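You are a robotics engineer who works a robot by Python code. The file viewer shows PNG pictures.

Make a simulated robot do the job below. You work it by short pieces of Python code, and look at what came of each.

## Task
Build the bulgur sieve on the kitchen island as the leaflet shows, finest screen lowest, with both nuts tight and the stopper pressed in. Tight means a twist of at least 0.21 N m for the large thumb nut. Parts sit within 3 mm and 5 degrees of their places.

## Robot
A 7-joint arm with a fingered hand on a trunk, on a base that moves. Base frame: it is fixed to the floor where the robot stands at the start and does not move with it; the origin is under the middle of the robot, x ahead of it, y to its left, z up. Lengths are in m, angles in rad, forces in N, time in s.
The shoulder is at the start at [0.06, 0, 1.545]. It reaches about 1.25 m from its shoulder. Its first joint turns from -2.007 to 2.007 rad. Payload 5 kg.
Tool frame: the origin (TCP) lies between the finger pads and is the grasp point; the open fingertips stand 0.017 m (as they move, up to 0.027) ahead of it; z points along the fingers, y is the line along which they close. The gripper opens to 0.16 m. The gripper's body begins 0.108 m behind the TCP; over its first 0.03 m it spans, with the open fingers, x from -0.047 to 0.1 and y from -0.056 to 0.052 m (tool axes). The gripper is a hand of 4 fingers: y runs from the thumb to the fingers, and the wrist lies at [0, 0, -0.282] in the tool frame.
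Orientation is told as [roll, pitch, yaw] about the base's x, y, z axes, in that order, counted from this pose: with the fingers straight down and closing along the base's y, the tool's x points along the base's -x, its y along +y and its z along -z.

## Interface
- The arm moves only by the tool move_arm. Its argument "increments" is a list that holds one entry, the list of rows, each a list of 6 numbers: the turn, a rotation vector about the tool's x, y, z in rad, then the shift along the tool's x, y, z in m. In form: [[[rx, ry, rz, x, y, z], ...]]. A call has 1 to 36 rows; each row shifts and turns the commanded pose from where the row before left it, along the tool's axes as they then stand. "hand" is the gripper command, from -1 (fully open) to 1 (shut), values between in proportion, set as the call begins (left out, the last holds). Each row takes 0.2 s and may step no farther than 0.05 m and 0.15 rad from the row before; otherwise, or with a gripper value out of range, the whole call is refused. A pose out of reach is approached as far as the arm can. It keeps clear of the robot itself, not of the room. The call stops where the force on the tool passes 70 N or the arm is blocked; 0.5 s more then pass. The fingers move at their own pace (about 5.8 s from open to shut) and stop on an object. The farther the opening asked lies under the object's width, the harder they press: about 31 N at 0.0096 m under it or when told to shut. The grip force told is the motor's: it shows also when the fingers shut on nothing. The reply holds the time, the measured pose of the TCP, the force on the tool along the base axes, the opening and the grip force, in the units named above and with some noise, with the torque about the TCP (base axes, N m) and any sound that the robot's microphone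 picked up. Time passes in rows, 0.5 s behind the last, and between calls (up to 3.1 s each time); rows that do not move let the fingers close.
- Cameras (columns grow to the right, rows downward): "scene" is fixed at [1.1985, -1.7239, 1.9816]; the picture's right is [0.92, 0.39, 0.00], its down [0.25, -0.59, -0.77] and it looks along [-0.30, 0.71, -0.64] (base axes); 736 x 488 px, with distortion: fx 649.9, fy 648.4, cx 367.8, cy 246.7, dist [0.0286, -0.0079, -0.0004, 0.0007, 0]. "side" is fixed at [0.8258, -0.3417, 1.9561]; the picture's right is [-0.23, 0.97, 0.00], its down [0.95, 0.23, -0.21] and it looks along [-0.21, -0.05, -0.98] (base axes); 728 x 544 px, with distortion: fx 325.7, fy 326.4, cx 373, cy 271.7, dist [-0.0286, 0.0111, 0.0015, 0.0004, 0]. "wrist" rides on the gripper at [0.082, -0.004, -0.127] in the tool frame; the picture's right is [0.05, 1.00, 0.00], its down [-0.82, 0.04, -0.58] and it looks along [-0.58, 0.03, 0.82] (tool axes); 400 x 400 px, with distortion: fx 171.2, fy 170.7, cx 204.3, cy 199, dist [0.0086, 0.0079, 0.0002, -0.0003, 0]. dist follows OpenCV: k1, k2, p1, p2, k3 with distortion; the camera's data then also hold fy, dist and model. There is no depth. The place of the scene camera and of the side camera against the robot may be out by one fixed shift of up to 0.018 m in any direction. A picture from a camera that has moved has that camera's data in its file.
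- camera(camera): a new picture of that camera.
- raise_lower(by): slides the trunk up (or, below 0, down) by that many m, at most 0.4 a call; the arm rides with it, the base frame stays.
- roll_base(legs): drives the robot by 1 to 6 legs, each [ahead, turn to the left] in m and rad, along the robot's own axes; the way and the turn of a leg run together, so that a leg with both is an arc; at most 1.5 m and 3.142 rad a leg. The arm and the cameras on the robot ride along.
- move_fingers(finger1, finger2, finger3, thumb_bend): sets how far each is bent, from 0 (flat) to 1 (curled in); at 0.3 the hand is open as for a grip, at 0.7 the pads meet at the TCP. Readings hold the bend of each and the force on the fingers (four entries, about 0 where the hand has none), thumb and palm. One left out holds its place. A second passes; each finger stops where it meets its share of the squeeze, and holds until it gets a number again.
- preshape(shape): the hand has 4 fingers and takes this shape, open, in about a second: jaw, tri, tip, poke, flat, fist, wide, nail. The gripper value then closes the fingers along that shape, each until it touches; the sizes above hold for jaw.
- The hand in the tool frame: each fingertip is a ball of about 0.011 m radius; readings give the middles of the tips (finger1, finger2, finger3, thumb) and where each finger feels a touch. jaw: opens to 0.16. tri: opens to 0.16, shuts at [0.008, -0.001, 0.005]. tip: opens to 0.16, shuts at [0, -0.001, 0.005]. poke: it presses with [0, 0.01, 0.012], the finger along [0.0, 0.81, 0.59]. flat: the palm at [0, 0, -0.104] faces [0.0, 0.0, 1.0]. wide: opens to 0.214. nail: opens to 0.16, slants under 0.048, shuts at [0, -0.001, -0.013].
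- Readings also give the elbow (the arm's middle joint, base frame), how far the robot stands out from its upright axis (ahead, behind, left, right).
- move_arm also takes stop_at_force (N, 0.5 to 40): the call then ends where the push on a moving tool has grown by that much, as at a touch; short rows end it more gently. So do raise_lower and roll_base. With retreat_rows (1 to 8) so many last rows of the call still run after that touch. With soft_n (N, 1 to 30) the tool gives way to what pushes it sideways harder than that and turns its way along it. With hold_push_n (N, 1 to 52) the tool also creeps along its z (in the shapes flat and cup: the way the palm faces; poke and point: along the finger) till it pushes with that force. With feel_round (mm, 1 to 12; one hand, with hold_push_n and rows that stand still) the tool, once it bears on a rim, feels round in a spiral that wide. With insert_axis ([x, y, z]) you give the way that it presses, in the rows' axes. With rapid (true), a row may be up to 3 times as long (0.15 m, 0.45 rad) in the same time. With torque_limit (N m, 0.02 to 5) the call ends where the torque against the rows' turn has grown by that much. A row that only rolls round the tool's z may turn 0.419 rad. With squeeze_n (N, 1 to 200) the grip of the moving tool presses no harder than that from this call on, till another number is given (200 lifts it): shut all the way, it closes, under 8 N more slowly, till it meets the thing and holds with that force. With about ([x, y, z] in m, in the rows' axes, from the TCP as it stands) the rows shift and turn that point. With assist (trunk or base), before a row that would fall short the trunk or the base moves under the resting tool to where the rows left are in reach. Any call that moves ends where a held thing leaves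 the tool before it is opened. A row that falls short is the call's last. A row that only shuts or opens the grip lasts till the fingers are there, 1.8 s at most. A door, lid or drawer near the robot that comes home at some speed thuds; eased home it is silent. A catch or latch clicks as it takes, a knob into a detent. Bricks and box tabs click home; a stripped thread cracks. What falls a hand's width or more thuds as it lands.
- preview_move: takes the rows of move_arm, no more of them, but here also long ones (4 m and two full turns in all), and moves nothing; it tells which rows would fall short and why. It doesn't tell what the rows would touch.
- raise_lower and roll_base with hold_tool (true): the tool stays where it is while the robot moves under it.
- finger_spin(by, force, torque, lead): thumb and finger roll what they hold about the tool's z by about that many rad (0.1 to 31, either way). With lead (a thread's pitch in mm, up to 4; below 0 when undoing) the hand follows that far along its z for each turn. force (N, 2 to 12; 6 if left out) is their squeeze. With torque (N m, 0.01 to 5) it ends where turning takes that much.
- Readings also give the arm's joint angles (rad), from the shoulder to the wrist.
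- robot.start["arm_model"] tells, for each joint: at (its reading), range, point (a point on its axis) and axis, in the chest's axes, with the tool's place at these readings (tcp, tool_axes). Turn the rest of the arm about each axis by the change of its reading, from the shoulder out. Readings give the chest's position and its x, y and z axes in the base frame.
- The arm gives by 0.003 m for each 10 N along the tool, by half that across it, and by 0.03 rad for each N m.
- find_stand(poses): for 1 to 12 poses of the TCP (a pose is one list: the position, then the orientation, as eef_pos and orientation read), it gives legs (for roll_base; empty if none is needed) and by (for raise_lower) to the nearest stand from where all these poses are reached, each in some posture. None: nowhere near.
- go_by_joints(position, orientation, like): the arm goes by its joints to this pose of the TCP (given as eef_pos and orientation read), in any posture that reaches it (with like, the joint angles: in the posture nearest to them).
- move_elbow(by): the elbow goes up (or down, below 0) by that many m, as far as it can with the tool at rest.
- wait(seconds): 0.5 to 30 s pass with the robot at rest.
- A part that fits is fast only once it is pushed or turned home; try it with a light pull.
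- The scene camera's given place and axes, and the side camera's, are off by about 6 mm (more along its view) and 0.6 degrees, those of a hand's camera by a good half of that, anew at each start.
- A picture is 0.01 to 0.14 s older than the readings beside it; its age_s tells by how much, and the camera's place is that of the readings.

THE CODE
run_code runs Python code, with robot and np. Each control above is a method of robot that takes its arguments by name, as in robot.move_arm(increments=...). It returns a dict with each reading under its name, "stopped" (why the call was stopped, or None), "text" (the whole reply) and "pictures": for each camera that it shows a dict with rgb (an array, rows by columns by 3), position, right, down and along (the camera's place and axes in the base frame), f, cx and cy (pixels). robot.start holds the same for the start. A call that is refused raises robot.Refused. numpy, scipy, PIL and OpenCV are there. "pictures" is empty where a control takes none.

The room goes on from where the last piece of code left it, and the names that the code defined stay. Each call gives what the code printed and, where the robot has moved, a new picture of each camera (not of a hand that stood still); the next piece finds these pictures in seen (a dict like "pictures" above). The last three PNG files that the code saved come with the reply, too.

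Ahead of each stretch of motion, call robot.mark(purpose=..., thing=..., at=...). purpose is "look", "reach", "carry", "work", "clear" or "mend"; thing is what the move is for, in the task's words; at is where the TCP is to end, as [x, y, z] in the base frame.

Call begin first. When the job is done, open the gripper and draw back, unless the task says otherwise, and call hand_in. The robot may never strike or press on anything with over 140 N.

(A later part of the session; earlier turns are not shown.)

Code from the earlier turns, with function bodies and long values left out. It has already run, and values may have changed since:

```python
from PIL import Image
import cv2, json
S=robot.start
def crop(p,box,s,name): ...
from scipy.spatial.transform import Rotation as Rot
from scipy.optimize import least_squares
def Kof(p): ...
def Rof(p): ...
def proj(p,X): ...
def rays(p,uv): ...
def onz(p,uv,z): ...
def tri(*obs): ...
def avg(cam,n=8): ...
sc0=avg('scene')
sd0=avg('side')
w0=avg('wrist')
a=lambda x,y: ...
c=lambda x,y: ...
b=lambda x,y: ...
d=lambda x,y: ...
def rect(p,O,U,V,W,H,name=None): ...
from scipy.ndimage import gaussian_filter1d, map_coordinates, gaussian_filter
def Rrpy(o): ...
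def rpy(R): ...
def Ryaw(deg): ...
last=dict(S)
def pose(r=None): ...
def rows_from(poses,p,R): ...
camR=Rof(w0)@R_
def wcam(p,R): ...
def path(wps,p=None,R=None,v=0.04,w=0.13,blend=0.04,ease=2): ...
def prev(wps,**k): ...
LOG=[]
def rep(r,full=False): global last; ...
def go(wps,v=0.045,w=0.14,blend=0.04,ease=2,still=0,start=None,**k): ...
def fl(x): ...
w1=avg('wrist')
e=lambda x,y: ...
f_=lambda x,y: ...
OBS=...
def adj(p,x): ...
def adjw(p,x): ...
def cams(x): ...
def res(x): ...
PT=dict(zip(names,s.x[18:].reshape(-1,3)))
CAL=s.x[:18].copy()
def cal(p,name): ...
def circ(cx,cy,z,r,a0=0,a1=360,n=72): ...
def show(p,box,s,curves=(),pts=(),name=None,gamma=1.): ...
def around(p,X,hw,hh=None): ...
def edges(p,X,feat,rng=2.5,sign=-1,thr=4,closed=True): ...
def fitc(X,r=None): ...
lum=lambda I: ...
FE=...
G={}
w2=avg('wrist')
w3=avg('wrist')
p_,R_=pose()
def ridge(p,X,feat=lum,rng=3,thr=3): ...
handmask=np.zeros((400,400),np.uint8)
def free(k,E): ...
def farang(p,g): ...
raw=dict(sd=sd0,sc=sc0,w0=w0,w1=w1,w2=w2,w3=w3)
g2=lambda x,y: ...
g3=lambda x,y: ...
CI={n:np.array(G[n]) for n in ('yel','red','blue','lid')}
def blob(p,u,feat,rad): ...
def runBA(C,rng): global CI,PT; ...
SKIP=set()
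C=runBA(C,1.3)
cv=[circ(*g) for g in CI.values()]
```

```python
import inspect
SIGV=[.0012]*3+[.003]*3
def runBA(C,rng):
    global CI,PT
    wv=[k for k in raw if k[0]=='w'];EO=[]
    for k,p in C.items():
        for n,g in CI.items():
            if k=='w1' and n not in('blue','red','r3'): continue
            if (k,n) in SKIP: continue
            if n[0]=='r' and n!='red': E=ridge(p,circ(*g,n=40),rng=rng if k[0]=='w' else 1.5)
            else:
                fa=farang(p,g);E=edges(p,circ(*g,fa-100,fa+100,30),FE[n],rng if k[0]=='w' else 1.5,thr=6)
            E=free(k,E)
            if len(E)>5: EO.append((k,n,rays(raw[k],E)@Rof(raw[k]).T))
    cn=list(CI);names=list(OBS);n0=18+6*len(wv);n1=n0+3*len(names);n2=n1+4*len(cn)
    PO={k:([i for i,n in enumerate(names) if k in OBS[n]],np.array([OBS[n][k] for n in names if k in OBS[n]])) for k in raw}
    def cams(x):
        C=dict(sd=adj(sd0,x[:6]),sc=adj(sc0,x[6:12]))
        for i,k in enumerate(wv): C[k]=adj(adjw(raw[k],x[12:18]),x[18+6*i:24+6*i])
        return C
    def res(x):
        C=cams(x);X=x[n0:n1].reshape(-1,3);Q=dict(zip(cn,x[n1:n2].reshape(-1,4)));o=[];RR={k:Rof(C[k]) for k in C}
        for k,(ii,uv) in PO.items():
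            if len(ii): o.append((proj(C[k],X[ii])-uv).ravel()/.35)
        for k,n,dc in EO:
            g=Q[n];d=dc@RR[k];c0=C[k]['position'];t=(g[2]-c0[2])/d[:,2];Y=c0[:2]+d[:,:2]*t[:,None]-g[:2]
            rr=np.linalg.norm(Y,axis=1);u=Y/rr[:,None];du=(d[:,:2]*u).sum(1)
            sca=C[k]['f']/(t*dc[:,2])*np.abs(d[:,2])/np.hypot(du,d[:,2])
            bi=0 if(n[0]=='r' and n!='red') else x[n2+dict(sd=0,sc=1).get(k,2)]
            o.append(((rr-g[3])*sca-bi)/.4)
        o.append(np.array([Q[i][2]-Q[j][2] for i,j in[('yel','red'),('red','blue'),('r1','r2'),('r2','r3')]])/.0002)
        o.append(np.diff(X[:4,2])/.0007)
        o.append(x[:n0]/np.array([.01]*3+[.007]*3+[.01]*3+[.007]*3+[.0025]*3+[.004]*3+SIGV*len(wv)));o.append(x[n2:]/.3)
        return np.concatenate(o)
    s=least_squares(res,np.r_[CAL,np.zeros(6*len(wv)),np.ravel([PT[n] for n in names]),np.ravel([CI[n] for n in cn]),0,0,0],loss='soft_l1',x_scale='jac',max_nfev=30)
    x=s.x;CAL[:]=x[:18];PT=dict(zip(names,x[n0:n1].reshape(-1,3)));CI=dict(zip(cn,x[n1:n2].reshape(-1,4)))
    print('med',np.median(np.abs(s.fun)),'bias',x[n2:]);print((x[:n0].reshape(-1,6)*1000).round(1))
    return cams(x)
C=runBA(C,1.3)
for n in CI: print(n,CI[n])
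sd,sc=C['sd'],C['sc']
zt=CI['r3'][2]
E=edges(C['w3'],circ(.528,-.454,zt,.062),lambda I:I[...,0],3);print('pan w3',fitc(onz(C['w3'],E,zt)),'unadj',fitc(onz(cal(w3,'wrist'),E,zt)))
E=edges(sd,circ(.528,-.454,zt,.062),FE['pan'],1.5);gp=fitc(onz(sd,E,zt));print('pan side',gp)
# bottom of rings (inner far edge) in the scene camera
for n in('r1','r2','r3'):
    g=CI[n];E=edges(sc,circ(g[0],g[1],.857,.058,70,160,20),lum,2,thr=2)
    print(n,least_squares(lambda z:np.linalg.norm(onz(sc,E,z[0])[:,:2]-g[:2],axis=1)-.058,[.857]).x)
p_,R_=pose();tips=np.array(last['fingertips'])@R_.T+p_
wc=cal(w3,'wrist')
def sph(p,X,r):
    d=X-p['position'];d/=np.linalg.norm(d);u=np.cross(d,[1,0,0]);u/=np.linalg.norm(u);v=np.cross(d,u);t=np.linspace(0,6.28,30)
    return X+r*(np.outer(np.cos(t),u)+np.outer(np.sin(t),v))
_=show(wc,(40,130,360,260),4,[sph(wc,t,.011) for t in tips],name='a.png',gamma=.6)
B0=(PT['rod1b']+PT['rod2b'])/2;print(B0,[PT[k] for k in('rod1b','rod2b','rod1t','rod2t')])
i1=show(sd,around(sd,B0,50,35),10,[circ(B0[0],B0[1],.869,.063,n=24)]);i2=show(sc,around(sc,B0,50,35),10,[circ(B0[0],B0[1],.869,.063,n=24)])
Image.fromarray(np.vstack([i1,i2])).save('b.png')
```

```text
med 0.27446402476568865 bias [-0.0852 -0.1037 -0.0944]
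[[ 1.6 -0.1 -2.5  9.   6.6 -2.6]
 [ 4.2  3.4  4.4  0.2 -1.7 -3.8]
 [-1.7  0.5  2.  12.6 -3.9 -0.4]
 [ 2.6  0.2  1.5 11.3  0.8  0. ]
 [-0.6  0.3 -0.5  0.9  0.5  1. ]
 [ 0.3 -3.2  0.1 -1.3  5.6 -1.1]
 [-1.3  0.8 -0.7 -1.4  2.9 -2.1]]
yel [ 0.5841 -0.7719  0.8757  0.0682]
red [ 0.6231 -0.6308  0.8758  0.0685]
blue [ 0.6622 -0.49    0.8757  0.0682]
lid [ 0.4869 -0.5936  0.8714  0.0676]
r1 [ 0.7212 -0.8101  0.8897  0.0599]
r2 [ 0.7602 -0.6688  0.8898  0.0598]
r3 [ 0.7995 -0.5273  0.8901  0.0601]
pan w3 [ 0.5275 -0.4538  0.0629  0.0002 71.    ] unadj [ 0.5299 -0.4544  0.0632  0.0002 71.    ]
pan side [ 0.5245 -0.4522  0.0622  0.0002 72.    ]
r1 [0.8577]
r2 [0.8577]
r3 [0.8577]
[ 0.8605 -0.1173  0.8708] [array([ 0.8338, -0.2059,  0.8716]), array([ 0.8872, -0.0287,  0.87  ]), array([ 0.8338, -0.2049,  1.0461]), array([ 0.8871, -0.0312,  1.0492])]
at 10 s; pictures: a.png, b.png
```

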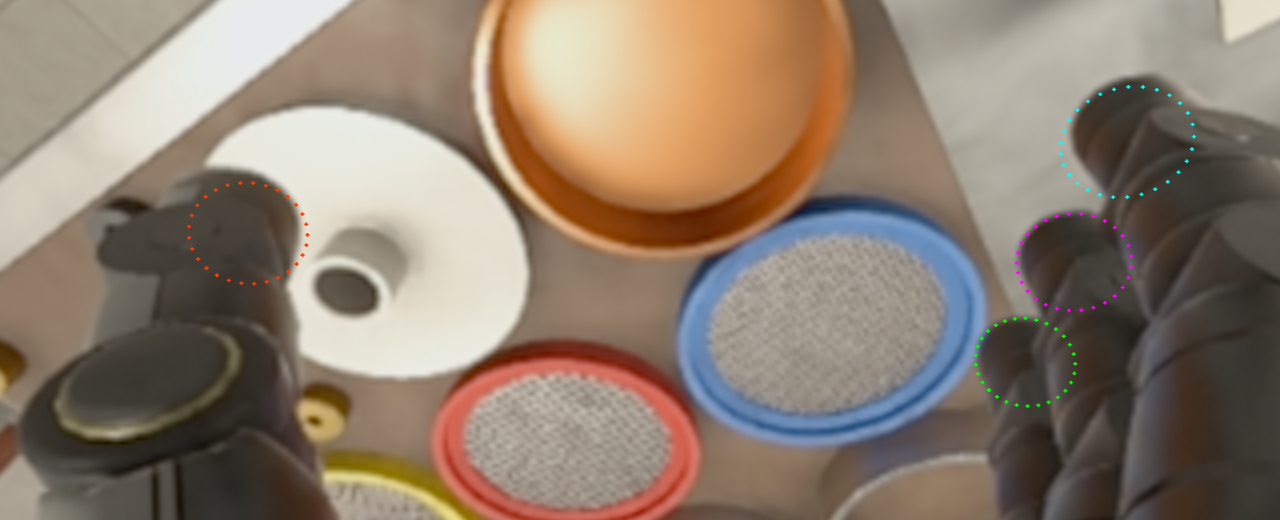

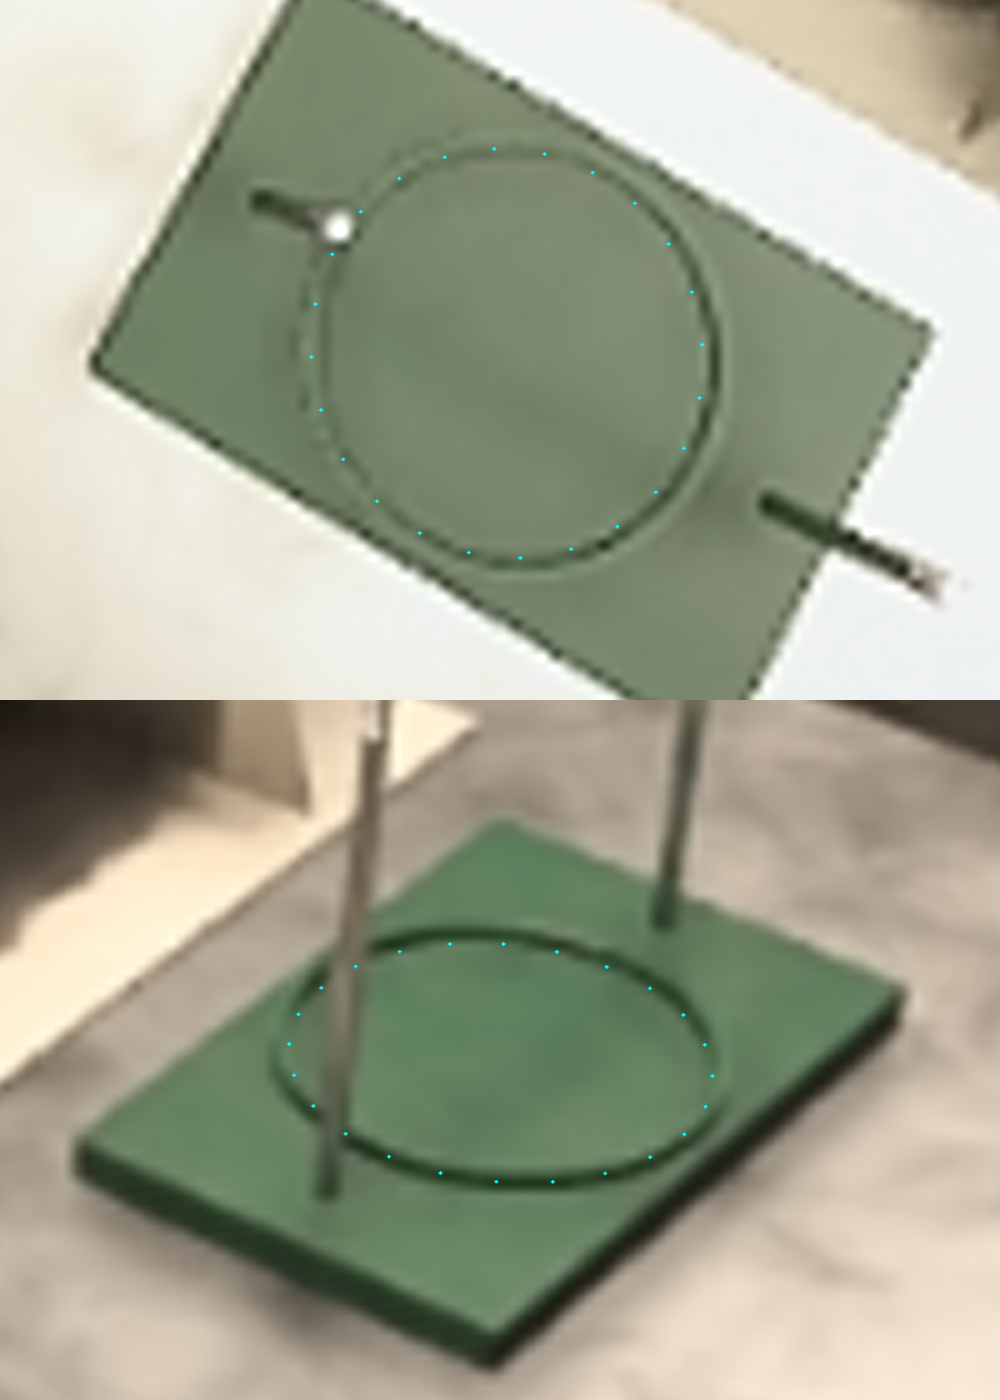

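```python
def intr(p,x):
    q=dict(p);q['f']=p['f']*(1+x[0]);q['fy']=p['fy']*(1+x[0]+x[4]);q['cx']=p['cx']+x[1]*p['f'];q['cy']=p['cy']+x[2]*p['f'];q['dist']=np.array(p['dist'])+[x[3],0,0,0,0];return q
INT=np.zeros(15)
def cal(p,name):
    return intr(adj(p,CAL[:6]),INT[:5]) if name=='side' else intr(adj(p,CAL[6:12]),INT[5:10]) if name=='scene' else intr(adjw(p,CAL[12:18]),INT[10:])
SIGV=[.0008]*3+[.002]*3;SIGI=[.01,.008,.008,.01,.002]*3
def runBA(C,rng):
    global CI,PT
    wv=[k for k in raw if k[0]=='w'];EO=[]
    for k,p in C.items():
        for n,g in CI.items():
            if k=='w1' and n not in('blue','red','r3'): continue
            if (k,n) in SKIP: continue
            if n[0]=='r' and n!='red': E=ridge(p,circ(*g,n=40),rng=rng if k[0]=='w' else 1.5)
            elif n=='pan' and k in('w3','sd'): E=edges(p,circ(*g,n=40),lambda I:I[...,0],rng if k[0]=='w' else 1.5)
            else:
                fa=farang(p,g);E=edges(p,circ(*g,fa-100,fa+100,30),FE[n],rng if k[0]=='w' else 1.5,thr=6)
            E=free(k,E)
            if len(E)>5: EO.append((k,n,E))
    cn=list(CI);names=list(OBS);n0=18+6*len(wv);n1=n0+3*len(names);n2=n1+4*len(cn)
    PO={k:([i for i,n in enumerate(names) if k in OBS[n]],np.array([OBS[n][k] for n in names if k in OBS[n]])) for k in raw}
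    def cams(x):
        I=x[-15:];C=dict(sd=intr(adj(sd0,x[:6]),I[:5]),sc=intr(adj(sc0,x[6:12]),I[5:10]))
        for i,k in enumerate(wv): C[k]=intr(adj(adjw(raw[k],x[12:18]),x[18+6*i:24+6*i]),I[10:])
        return C
    def res(x):
        C=cams(x);X=x[n0:n1].reshape(-1,3);Q=dict(zip(cn,x[n1:n2].reshape(-1,4)));o=[]
        for k,(ii,uv) in PO.items():
            if len(ii): o.append((proj(C[k],X[ii])-uv).ravel()/.35)
        for k,n,E in EO:
            g=Q[n];d=rays(C[k],E);c0=C[k]['position'];t=(g[2]-c0[2])/d[:,2];Y=c0[:2]+d[:,:2]*t[:,None]-g[:2]
            rr=np.linalg.norm(Y,axis=1);u=Y/rr[:,None];du=(d[:,:2]*u).sum(1)
            sca=C[k]['f']/(t*(d@C[k]['along']))*np.abs(d[:,2])/np.hypot(du,d[:,2])
            bi=0 if(n[0]=='r' and n!='red') else x[n2+dict(sd=0,sc=1).get(k,2)]
            o.append(((rr-g[3])*sca-bi)/.3)
        o.append(np.array([Q[i][2:]-Q[j][2:] for i,j in[('yel','red'),('red','blue'),('r1','r2'),('r2','r3')]]).ravel()/.0002)
        o.append(np.diff(X[:4,2])/.0007)
        o.append(x[:n0]/np.array([.01]*3+[.007]*3+[.01]*3+[.007]*3+[.0025]*3+[.004]*3+SIGV*len(wv)));o.append(x[n2:n2+3]/.3);o.append(x[-15:]/SIGI)
        return np.concatenate(o)
    s=least_squares(res,np.r_[CAL,np.zeros(6*len(wv)),np.ravel([PT[n] for n in names]),np.ravel([CI[n] for n in cn]),0,0,0,INT],loss='soft_l1',x_scale='jac',max_nfev=12)
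    x=s.x;CAL[:]=x[:18];INT[:]=x[-15:];PT=dict(zip(names,x[n0:n1].reshape(-1,3)));CI=dict(zip(cn,x[n1:n2].reshape(-1,4)))
    print('cost',s.cost,'med',np.median(np.abs(s.fun)),'bias',x[n2:n2+3]);print((x[:n0].reshape(-1,6)*1000).round(1));print(INT.reshape(3,5)*1000)
    print('sig',np.sqrt(np.diag(np.linalg.inv(s.jac.T@s.jac)))[-15:]*1000)
    return cams(x)
CI['pan']=np.array([.526,-.453,.892,.062])
import time;t0=time.time()
C=runBA(C,3); C=runBA(C,1.5); print(time.time()-t0)
for n in CI: print(n,CI[n])
sd,sc=C['sd'],C['sc'];zt=CI['pan'][2]
E=edges(C['w3'],circ(*CI['pan']),lambda I:I[...,0],3);print('pan w3',fitc(onz(C['w3'],E,zt)),'unadj',fitc(onz(cal(w3,'wrist'),E,zt)))
E=edges(sd,circ(*CI['pan']),FE['pan'],1.5);gp=fitc(onz(sd,E,zt));print('pan side',gp)
wc=cal(w3,'wrist')
_=show(wc,(40,130,360,260),4,[sph(wc,t,.011) for t in tips],name='a.png',gamma=.6)
```

```text
cost 354.36949566612253 med 0.37936891566395003 bias [-0.1282 -0.1035 -0.1308]
[[ 1.6 -0.3 -4.4  8.3  6.2 -2.8]
 [ 4.5  3.5  4.2  0.2 -1.8 -3.6]
 [-2.2  0.3  1.5 12.5 -4.3 -0.2]
 [ 2.6 -0.2  1.4 12.7 -0.6 -0.2]
 [-0.5  0.2 -0.4  0.2  1.5 -0.8]
 [-0.2 -2.5  0.  -0.9  3.8 -0.3]
 [-1.7  1.  -0.3 -1.3  0.6 -1.1]]
[[ 3.1499  0.3589  0.1283 -7.6311 -2.1237]
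 [ 0.5672  0.0921 -0.0105  4.0227 -0.2334]
 [ 3.1968  0.0245 -0.1247  3.4202  0.4776]]
sig [ 7.0731  4.9947  5.6022  7.2063  1.739   5.6062  4.7561  4.9197 10.7351  1.8622  3.9345  2.0821  3.934   2.2123  1.6893]
cost 296.4318131615019 med 0.37748082836771696 bias [-0.1135 -0.0836 -0.1205]
[[ 1.6 -0.3 -4.5  8.2  6.2 -2.7]
 [ 4.6  3.5  4.1  0.2 -1.8 -3.6]
 [-2.4  0.   1.6 12.2 -4.3  0.2]
 [ 2.3  1.7  1.1  9.9 -0.9 -0.5]
 [-0.4  0.2 -0.1  0.3  0.9 -0.7]
 [-0.4 -2.1 -0.3 -2.2  2.6  0.2]
 [-1.4  0.8 -0.3 -1.1  0.7 -0.4]]
[[ 3.4688  0.3953  0.1463 -9.5364 -1.7691]
 [ 1.0943  0.1128 -0.0207  3.383  -0.435 ]
 [ 3.5041 -0.0001 -0.1767  3.3384 -0.2285]]
sig [ 7.1214  5.0319  5.6067  7.4529  1.6813  5.6447  4.7371  4.9179 10.4227  1.9014  3.7485  2.0141  3.8367  2.1082  1.6635]
7.62872314453125
yel [ 0.5846 -0.7719  0.8757  0.0681]
red [ 0.6236 -0.6312  0.8759  0.0683]
blue [ 0.6626 -0.4906  0.8757  0.0682]
lid [ 0.4875 -0.5939  0.8715  0.0673]
r1 [ 0.7216 -0.8101  0.8896  0.0598]
r2 [ 0.7605 -0.6691  0.8898  0.0597]
r3 [ 0.7996 -0.528   0.8903  0.0599]
pan [ 0.5266 -0.4532  0.8931  0.0622]
pan w3 [ 0.5267 -0.4533  0.0621  0.0002 71.    ] unadj [ 0.5284 -0.4539  0.0622  0.0002 71.    ]
pan side [ 0.5263 -0.4529  0.0617  0.0003 72.    ]
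at 10 s; pictures: a.png
```

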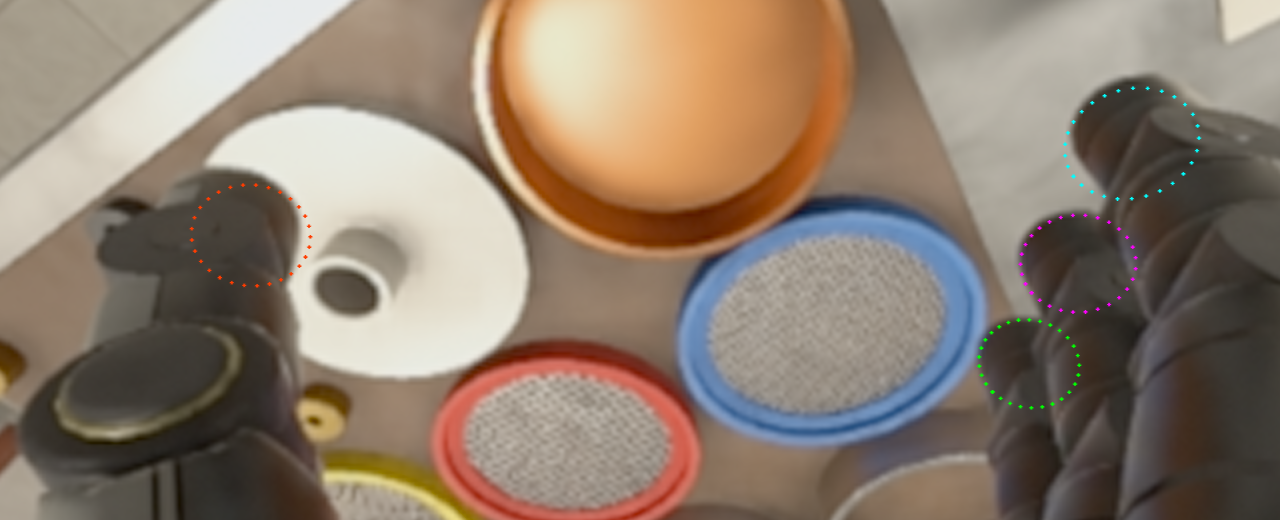

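```python
def H(w): return float(np.clip(1-2*w/0.16,-1,1))
robot.mark(purpose='reach',thing='pan',at=[0.5292,-0.4533,0.895])
r=go([([0.5292,-0.4533,0.895],Ryaw(-50))],v=.025,hand=H(.148))
print(r['fingertips'])
w4=avg('wrist');wc=cal(w4,'wrist')
RED=lambda I:I[...,0]
E=edges(wc,circ(.5284,-.4539,.893,.062),RED,4)
for z in(.891,.893,.895):
    g=fitc(onz(wc,E,z));p_,R_=pose();print(g,R_.T@(np.r_[g[:2],z]-p_))
_=show(wc,(0,0,400,300),3,[],[E],name='a.png')
```

```text
t 12.4 p [0.5283, -0.4523, 0.8962] o [ -0.3   0.2 -49.8] F [-0.1, 0.0, 0.1] M [-0.01, -0.02, 0.02] w 0.1469 g 0.0 ff [0.0, 0.0, 0.0, 0.1, 0.1, 0.1] stop None
   q [0.009, 1.307, 0.133, 2.073, 0.524, -0.269, -1.97] elb [0.5399, -0.5425, 1.6317] ["joints allow a turn about the tool's z of: [3.84, -3.316]"]
[[0.0294, 0.085, 0.006], [-0.0007, 0.0853, 0.0054], [-0.0294, 0.0849, 0.0059], [-0.0005, -0.087, 0.004]]
[ 0.5321 -0.4541  0.0637  0.0002 59.    ] [-0.0038  0.0017  0.0052]
[ 0.5312 -0.4532  0.0627  0.0002 59.    ] [-0.0025  0.0016  0.0032]
[ 0.5303 -0.4523  0.0617  0.0002 59.    ] [-0.0013  0.0015  0.0012]
at 12 s; pictures: scene, wrist, side, a.png
```

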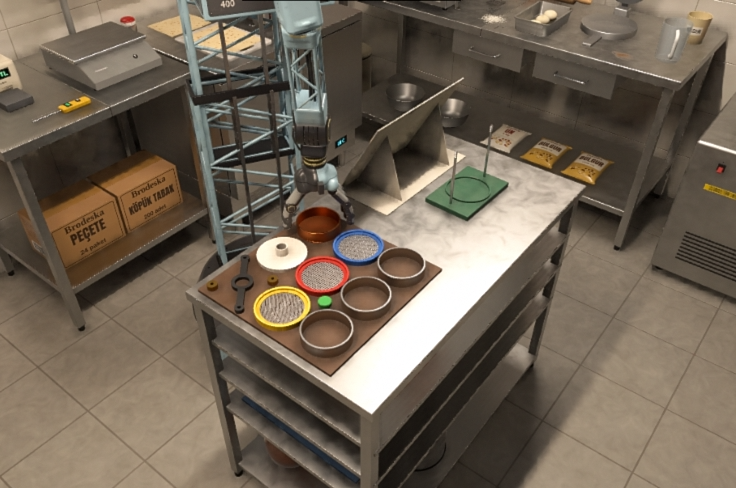

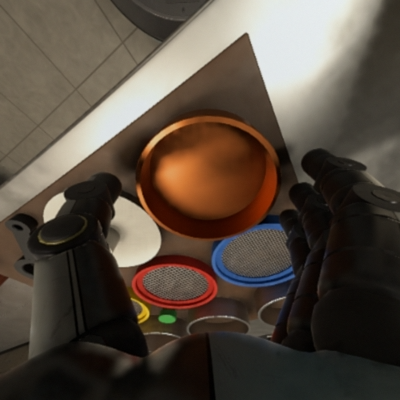

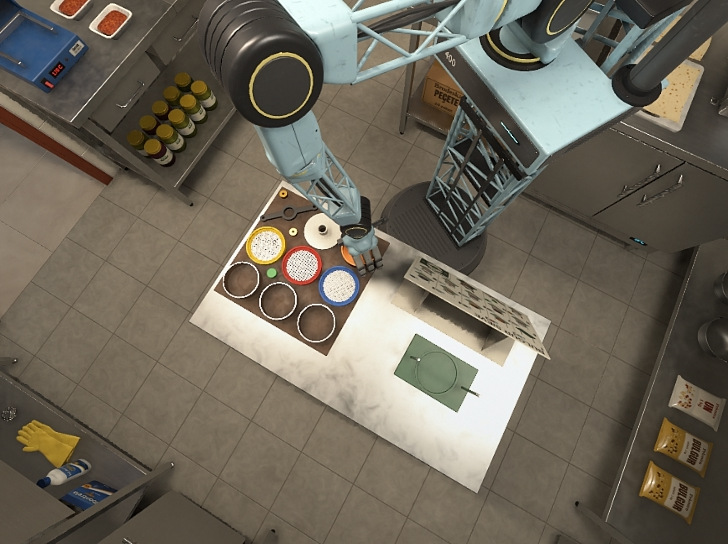

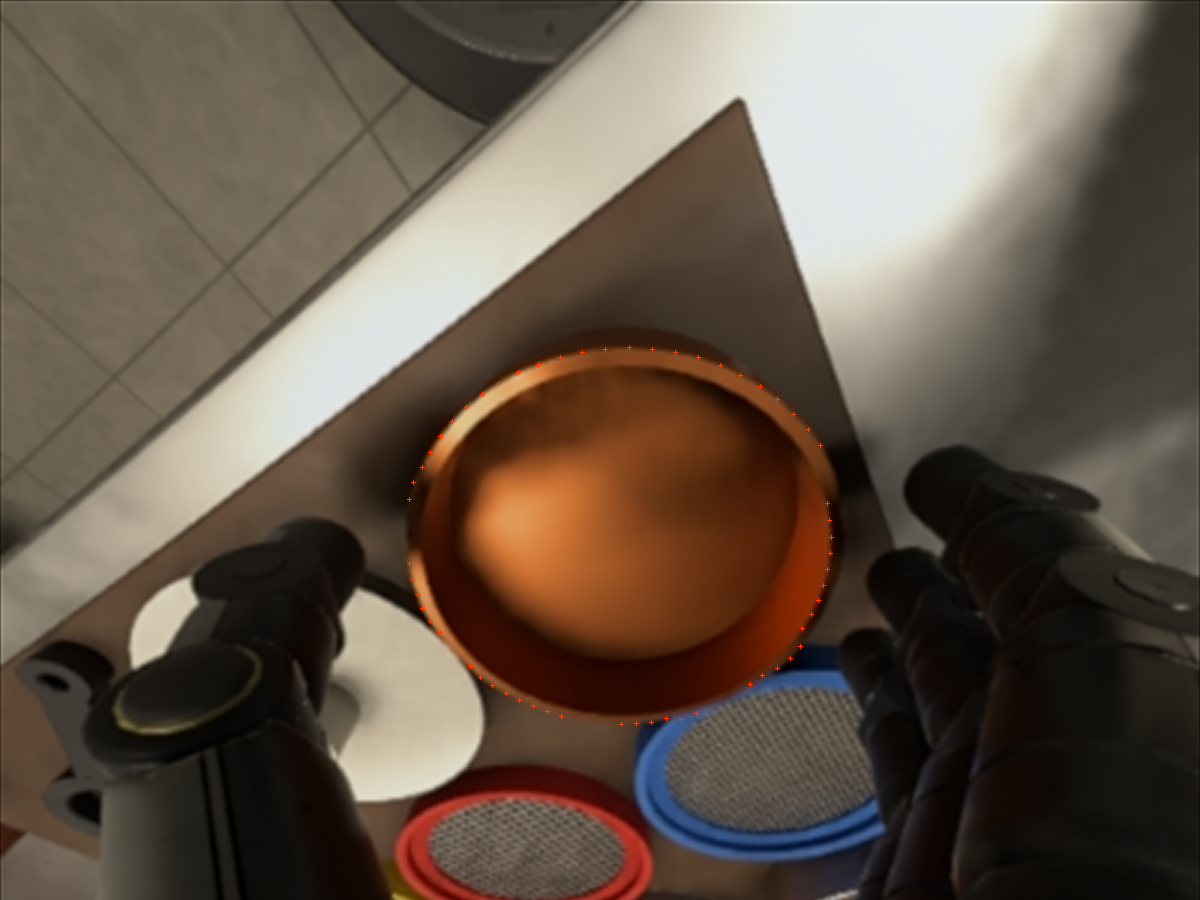

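```python
p_,R_=pose();print(R_.T@(w4['position']-p_),Rot.from_matrix(camR.T@Rof(w4)@R_).as_rotvec())
raw['w4']=w4;C['w4']=cal(w4,'wrist');OBS['mat4']['w4']=np.array([741/3-.5,97/3-.5]);OBS['barB']['w4']=np.array([54/3-.5,681/3-.5])
SKIP={('w4','pan'),('w4','lid'),('w4','blue'),('w4','yel'),('w4','r3')}
FE.update(yel=lum,red=RED,blue=lambda I:I[...,2],pan=RED)
SIGI=[.002,.001,.001,.002,.0005]*3
C=runBA(C,3);SKIP={('w4','pan')};C=runBA(C,1.5)
for n in CI: print(n,CI[n])
sd,sc=C['sd'],C['sc']
cv=[circ(*g) for g in CI.values()]
g=CI['pan']
_=show(C['w4'],(90,90,330,340),5,cv+[circ(*g[:3],.058)],name='a.png',gamma=.7)
for k,l in zip(['w0','w1','w2','w3','w4'],[S]+LOG):
    p_,R_=pose(l);print(k,R_.T@(C[k]['position']-p_),Rot.from_matrix(camR.T@Rof(C[k])@R_).as_rotvec())
```

```text
[ 0.0806 -0.0023 -0.1275] [-0.0008 -0.0001 -0.002 ]
cost 409.93021112626786 med 0.3764141811984692 bias [-0.0288 -0.0052 -0.0327]
[[ 1.7 -0.3 -4.4  8.2  6.1 -2.6]
 [ 4.6  3.5  4.1  0.2 -1.8 -3.6]
 [-2.7 -0.1  1.5 12.  -4.6 -0.1]
 [ 1.2  2.4  0.6  5.3 -0.9  3.4]
 [-0.4  0.1 -0.3  0.3  1.7 -0.7]
 [-0.3 -1.7 -0.5 -2.2  1.1 -0.4]
 [-0.7  0.3 -0.1  0.3  0.8 -0.6]
 [-2.  -0.5  0.2 -1.   0.3 -2.6]]
[[ 3.005   0.3992  0.1166 -5.9028 -0.9623]
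 [ 1.5565  0.1137 -0.0485  0.0615  0.1632]
 [ 3.3267  0.137  -0.1408  3.8042 -0.319 ]]
sig [4.2152 1.0934 1.0008 6.6007 1.2245 2.5651 0.9927 0.9853 1.9974 0.5356 2.5081 0.9125 0.9694 2.0044 0.6214]
cost 323.04930593770433 med 0.3642715381398597 bias [ 0.0172 -0.0003 -0.0376]
[[ 1.7 -0.3 -4.   8.2  6.1 -2.3]
 [ 4.6  3.5  4.   0.1 -1.8 -3.6]
 [-2.8 -0.2  1.6 11.8 -4.6 -0. ]
 [ 1.6  2.6  0.7  6.4 -0.9  2.2]
 [-0.3  0.2 -0.2  0.3  1.4 -0.2]
 [-0.  -1.7 -0.6 -2.2  1.  -0.3]
 [-0.4  0.4  0.   0.3  0.5 -0.7]
 [-2.  -0.4 -0.  -1.2 -0.7 -2.4]]
[[ 2.115   0.3428  0.1065 -0.8778 -0.3585]
 [ 2.1929  0.1149 -0.0788  0.0081  0.237 ]
 [ 3.3957  0.1465 -0.0307  3.8185 -0.086 ]]
sig [3.2379 1.0643 0.9982 2.1979 0.6384 3.0719 0.9926 0.9884 1.9955 0.5774 2.4091 0.897  0.9548 1.8857 0.4979]
yel [ 0.585  -0.7723  0.8756  0.068 ]
red [ 0.6239 -0.6314  0.8757  0.0681]
blue [ 0.6629 -0.4903  0.876   0.0682]
lid [ 0.4879 -0.5941  0.8714  0.0671]
r1 [ 0.7217 -0.8101  0.8897  0.0597]
r2 [ 0.7607 -0.6692  0.8899  0.0597]
r3 [ 0.7998 -0.5282  0.8903  0.0599]
pan [ 0.5268 -0.4531  0.8953  0.0617]
w0 [ 0.0795 -0.0066 -0.126 ] [ 0.002  -0.0106 -0.0004]
w1 [ 0.081  -0.0062 -0.1232] [-0.0069 -0.0105 -0.0035]
w2 [ 0.0806 -0.0082 -0.123 ] [-0.0058 -0.0098 -0.0038]
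w3 [ 0.0822 -0.0082 -0.1248] [-0.006  -0.0125 -0.0061]
w4 [ 0.0806 -0.0069 -0.1261] [-0.0053 -0.0103 -0.007 ]
at 12 s; pictures: a.png
```

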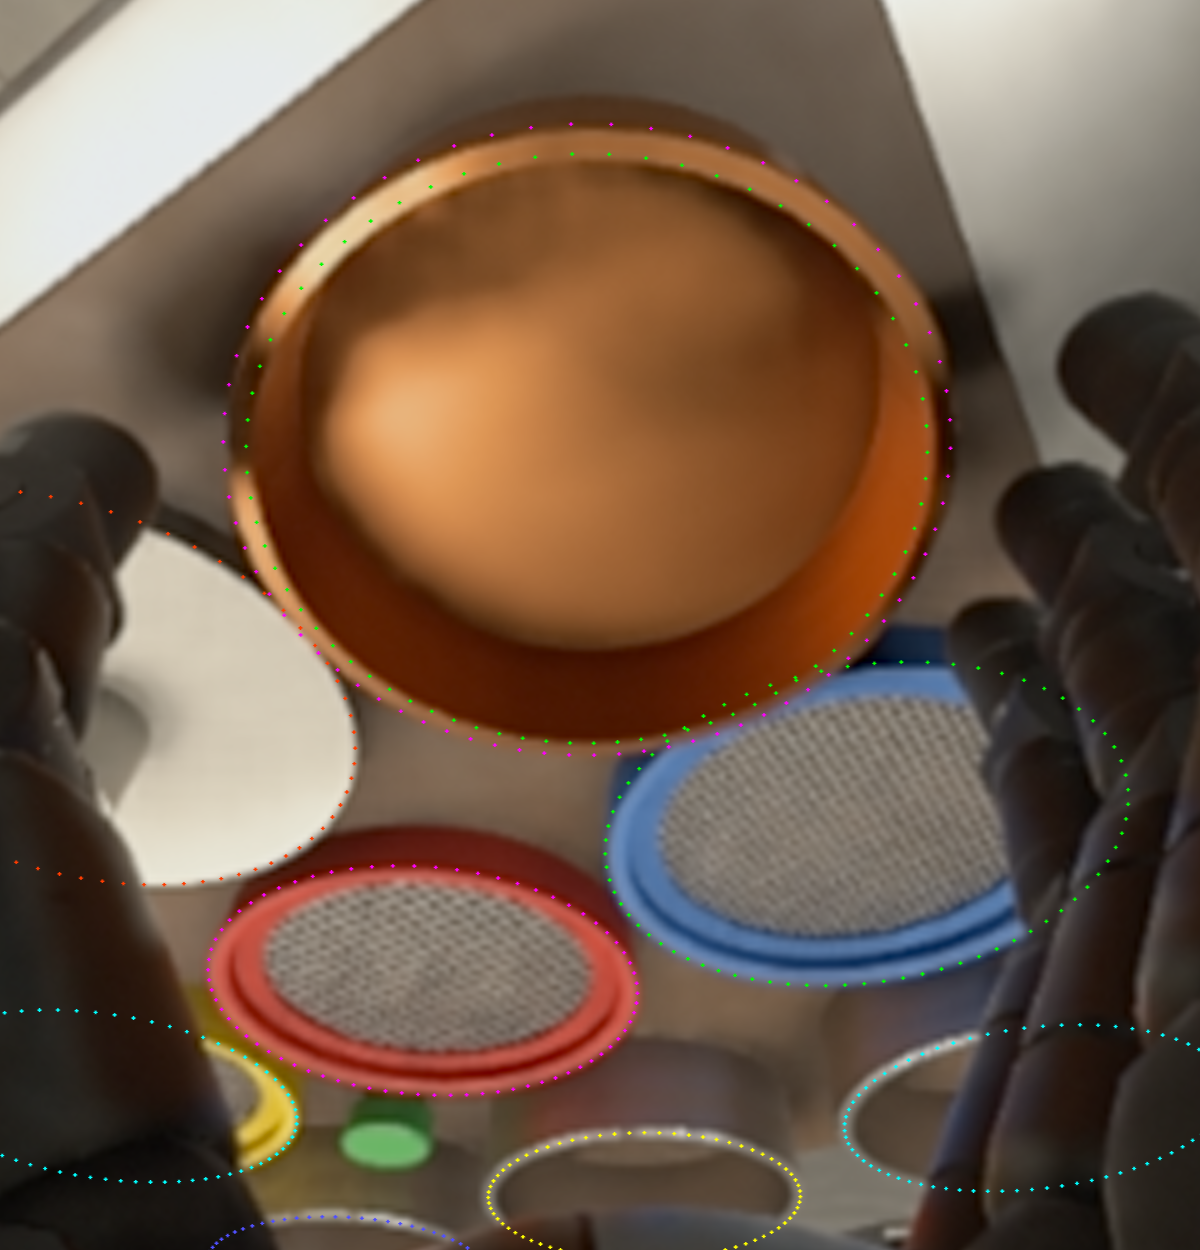

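```python
camT=np.array([0.081,-0.0072,-0.1247]);camR0=camR.copy();camR=camR0@Rot.from_rotvec([-0.006,-0.0108,-0.005]).as_matrix()
def wview(w,p=None,R=None):
    if p is None: p,R=pose()
    q=intr(w,INT[10:]);q['position']=p+R@camT;M=camR@R.T;q['right'],q['down'],q['along']=M;return q
CMD=(np.array([0.5292,-0.4533,0.895]),Ryaw(-50))
robot.mark(purpose='reach',thing='pan',at=[0.5285,-0.4525,0.886])
r=rep(robot.move_arm(increments=[[[0,0,0,0,0,.005]]*2+[[0]*6]*4],hand=1,squeeze_n=15),True)
w5=avg('wrist');wc=wview(w5)
_=show(wc,(70,70,350,300),4,[circ(*CI['pan']),circ(*CI['pan'][:3],.058)],name='a.png',gamma=.7)
```

```text
clock: 14.1
eef_pos: [0.5288, -0.4519, 0.8848]
orientation: [-0.005, 0.003, -0.87]
force: [0.1, 0.2, 0.8]
mean force: [0.26, 0.19, -0.03]
moment: [-0.01, -0.01, -0.01]
grip_width: 0.1143
grasp_force: 7.3
shape: jaw
bend: [0.44, 0.39, 0.42, 0.41]
finger forces: [1.6, 0.0, 0.6, 0.1, 1.6, 0.1]
fingertips: [[0.0305, 0.0623, 0.0058], [0.0002, 0.0727, 0.0061], [-0.0301, 0.0655, 0.0057], [-0.0006, -0.0722, 0.0041]]
touch: [[0.0262, 0.0539, 0.0056], -, [-0.0261, 0.0574, 0.0061], [-0.001, -0.0628, 0.003]]
joint angles: [0.012, 1.33, 0.133, 2.058, 0.513, -0.276, -1.967]
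elbow: [0.5408, -0.5443, 1.6205]
joints allow a turn about the tool's z of: [3.665, -3.316]
trunk travel left (down, up): [-0.9, 0.09]
robot x, y, heading: [0.1485, -0.1496, -0.787]
stands out: [0.628, 0.31, 0.35, 0.35]
chest position: [0.1477, -0.1488, 1.5436]
chest axes: [[0.7042, -0.71, -0.0002], [0.71, 0.7042, -0.0001], [0.0002, 0.0, 1.0]]
at 14 s; pictures: scene, wrist, side, a.png
```

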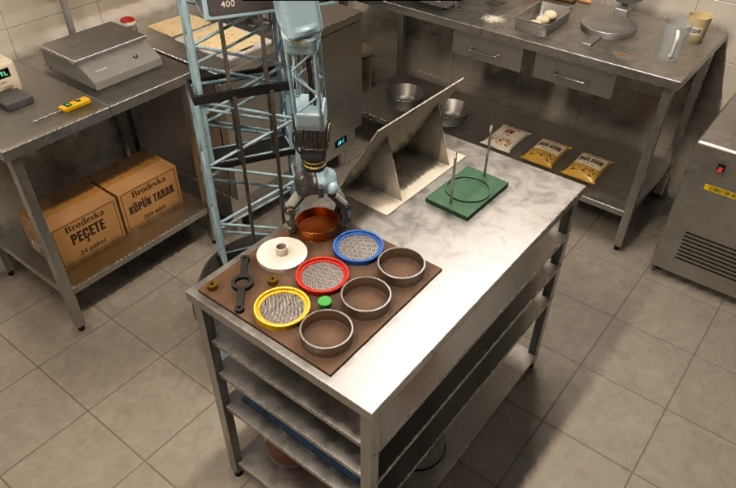

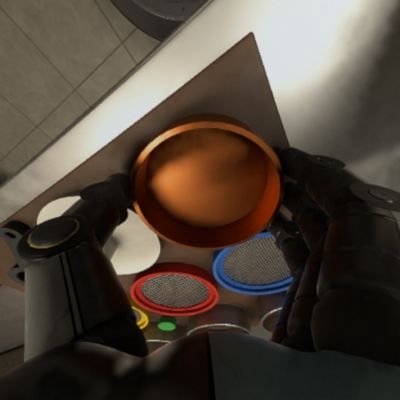

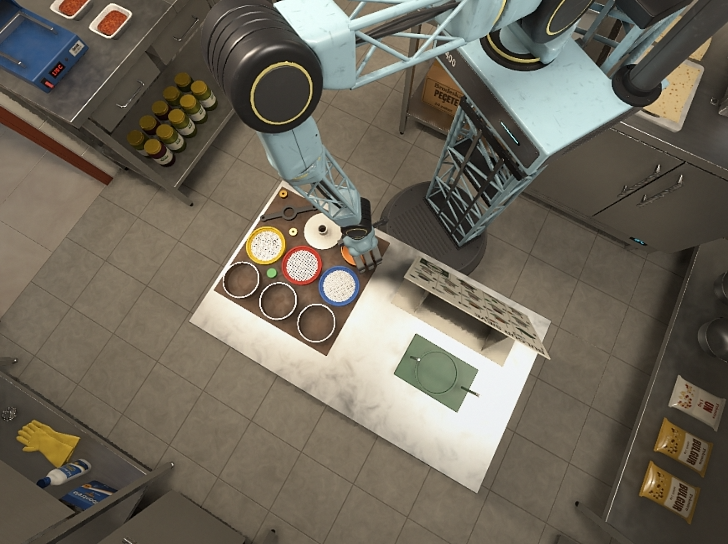

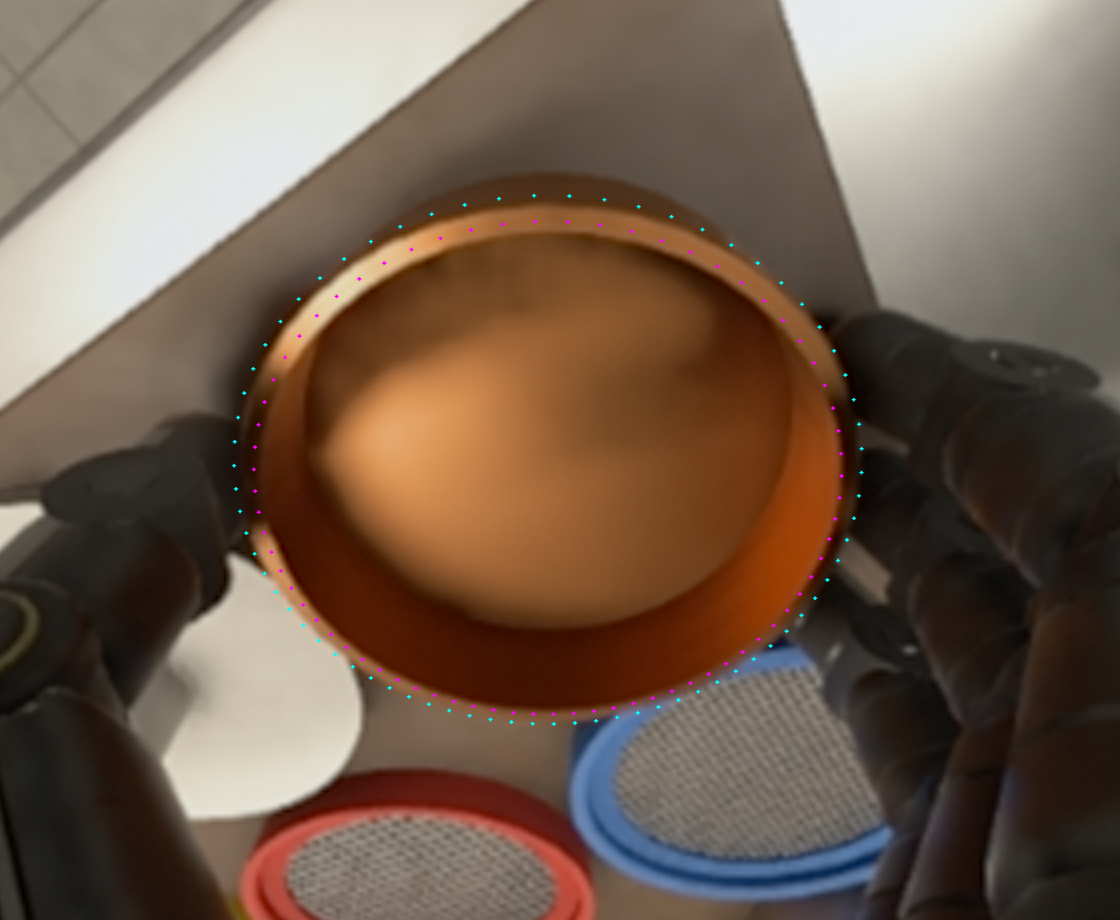

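```python
def linepts(p,A,B,feat=lum,rng=2,n=30,thr=4,m=.08):
    t=np.linspace(m,1-m,n)[:,None];return edges(p,np.array(A)*(1-t)+np.array(B)*t,feat,rng,sign=0,thr=thr)
def plate(x,z):
    u=np.array([np.cos(x[2]),np.sin(x[2])]);v=np.array([-u[1],u[0]])
    return np.array([np.r_[x[:2]+i*x[3]*u+j*x[4]*v,z] for i,j in[(-1,1),(-1,-1),(1,-1),(1,1)]])
xb=np.array([.860,-.116,np.radians(73.1),.115,.072]);zb=.869
Q=plate(xb,zb);u=np.array([np.cos(xb[2]),np.sin(xb[2])]);v=np.array([-u[1],u[0]])
for nm,p in(('sd',sd),('sc',sc)):
    for i in range(4):
        Y=onz(p,linepts(p,Q[i],Q[(i+1)%4],rng=1.5),zb)[:,:2]-xb[:2];uu,vv=Y@u,Y@v
        print(nm,i,len(Y),np.polyfit(vv,uu,1) if i%2==0 else np.polyfit(uu,vv,1))
for nm,p in(('sd',sd),('sc',sc)):
    E=ridge(p,circ(.86,-.116,.871,.065),lambda I:-lum(I),1.5,thr=1.5);print(nm,fitc(onz(p,E,.871)))
print([PT[k] for k in('rod1b','rod2b','rod1t','rod2t')])
def tipc(r):
    t=np.array(r['fingertips'])[:,:2];s=least_squares(lambda x:np.linalg.norm(t-x[:2],axis=1)-x[2],[0,0,.07]);return s.x
Rp=Ryaw(-65);tgt=np.array([.860,-.116,0])-Rp@[-.003,-.001,0]
robot.mark(purpose='carry',thing='pan',at=[float(tgt[0]),float(tgt[1]),.897])
r=go([([.53,-.453,.97],Ryaw(-50)),([.77,-.42,1.115],Ryaw(-58)),([tgt[0],tgt[1],1.11],Rp)],blend=.06,ease=3)
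print(tipc(r),r['touch'])
w6=avg('wrist');wc=wview(w6)
def seg(A,B,n=15): return np.linspace(A,B,n)
def platecv(x,z):
    Q=plate(x,z);return np.vstack([seg(Q[i],Q[(i+1)%4]) for i in range(4)])
_=show(wc,(50,0,350,270),4,[circ(.86,-.116,.872,.065),platecv(xb,zb),seg(PT['rod2b'],PT['rod2t'])],name='a.png',gamma=.8)
```

```text
sd 0 30 [ 0.0023 -0.1179]
sd 1 30 [-0.0007 -0.0756]
sd 2 29 [0.0038 0.1135]
sd 3 30 [-0.0013  0.074 ]
sc 0 30 [ 0.0096 -0.118 ]
sc 1 30 [-0.0004 -0.0753]
sc 2 30 [0.0113 0.1102]
sc 3 28 [-0.0047  0.0727]
sd [ 0.8606 -0.1165  0.0628  0.0003 63.    ]
sc [ 0.8595 -0.1206  0.0652  0.0008 70.    ]
[array([ 0.8338, -0.2079,  0.8718]), array([ 0.8871, -0.0314,  0.8703]), array([ 0.8339, -0.2066,  1.0457]), array([ 0.887 , -0.0335,  1.0488])]
t 19.2 p [0.8584, -0.1143, 1.1133] o [  0.   -0.3 -64.8] F [-0.2, -0.6, -1.2] M [0.01, 0.03, -0.02] w 0.1118 g 15.0 ff [4.7, 3.7, 5.9, 0.0, 14.5, 0.1] stop None
   q [-1.232, 1.031, -0.442, 1.73, 0.757, 0.557, -0.911] elb [0.604, -0.0187, 1.7674] ['touch: [[0.0274, 0.0539, 0.007], [-0.0006, 0.0626, 0.0072], [-0.026, 0.0573, 0.0061], [-0.0021, -0.0619, 0.0024]]', "joints allow a turn about the tool's z of: [4.189, -3.491]"]
[-0.003  -0.0001  0.0704] [[0.0274, 0.0539, 0.007], [-0.0006, 0.0626, 0.0072], [-0.026, 0.0573, 0.0061], [-0.0021, -0.0619, 0.0024]]
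at 19 s; pictures: scene, wrist, side, a.png
```

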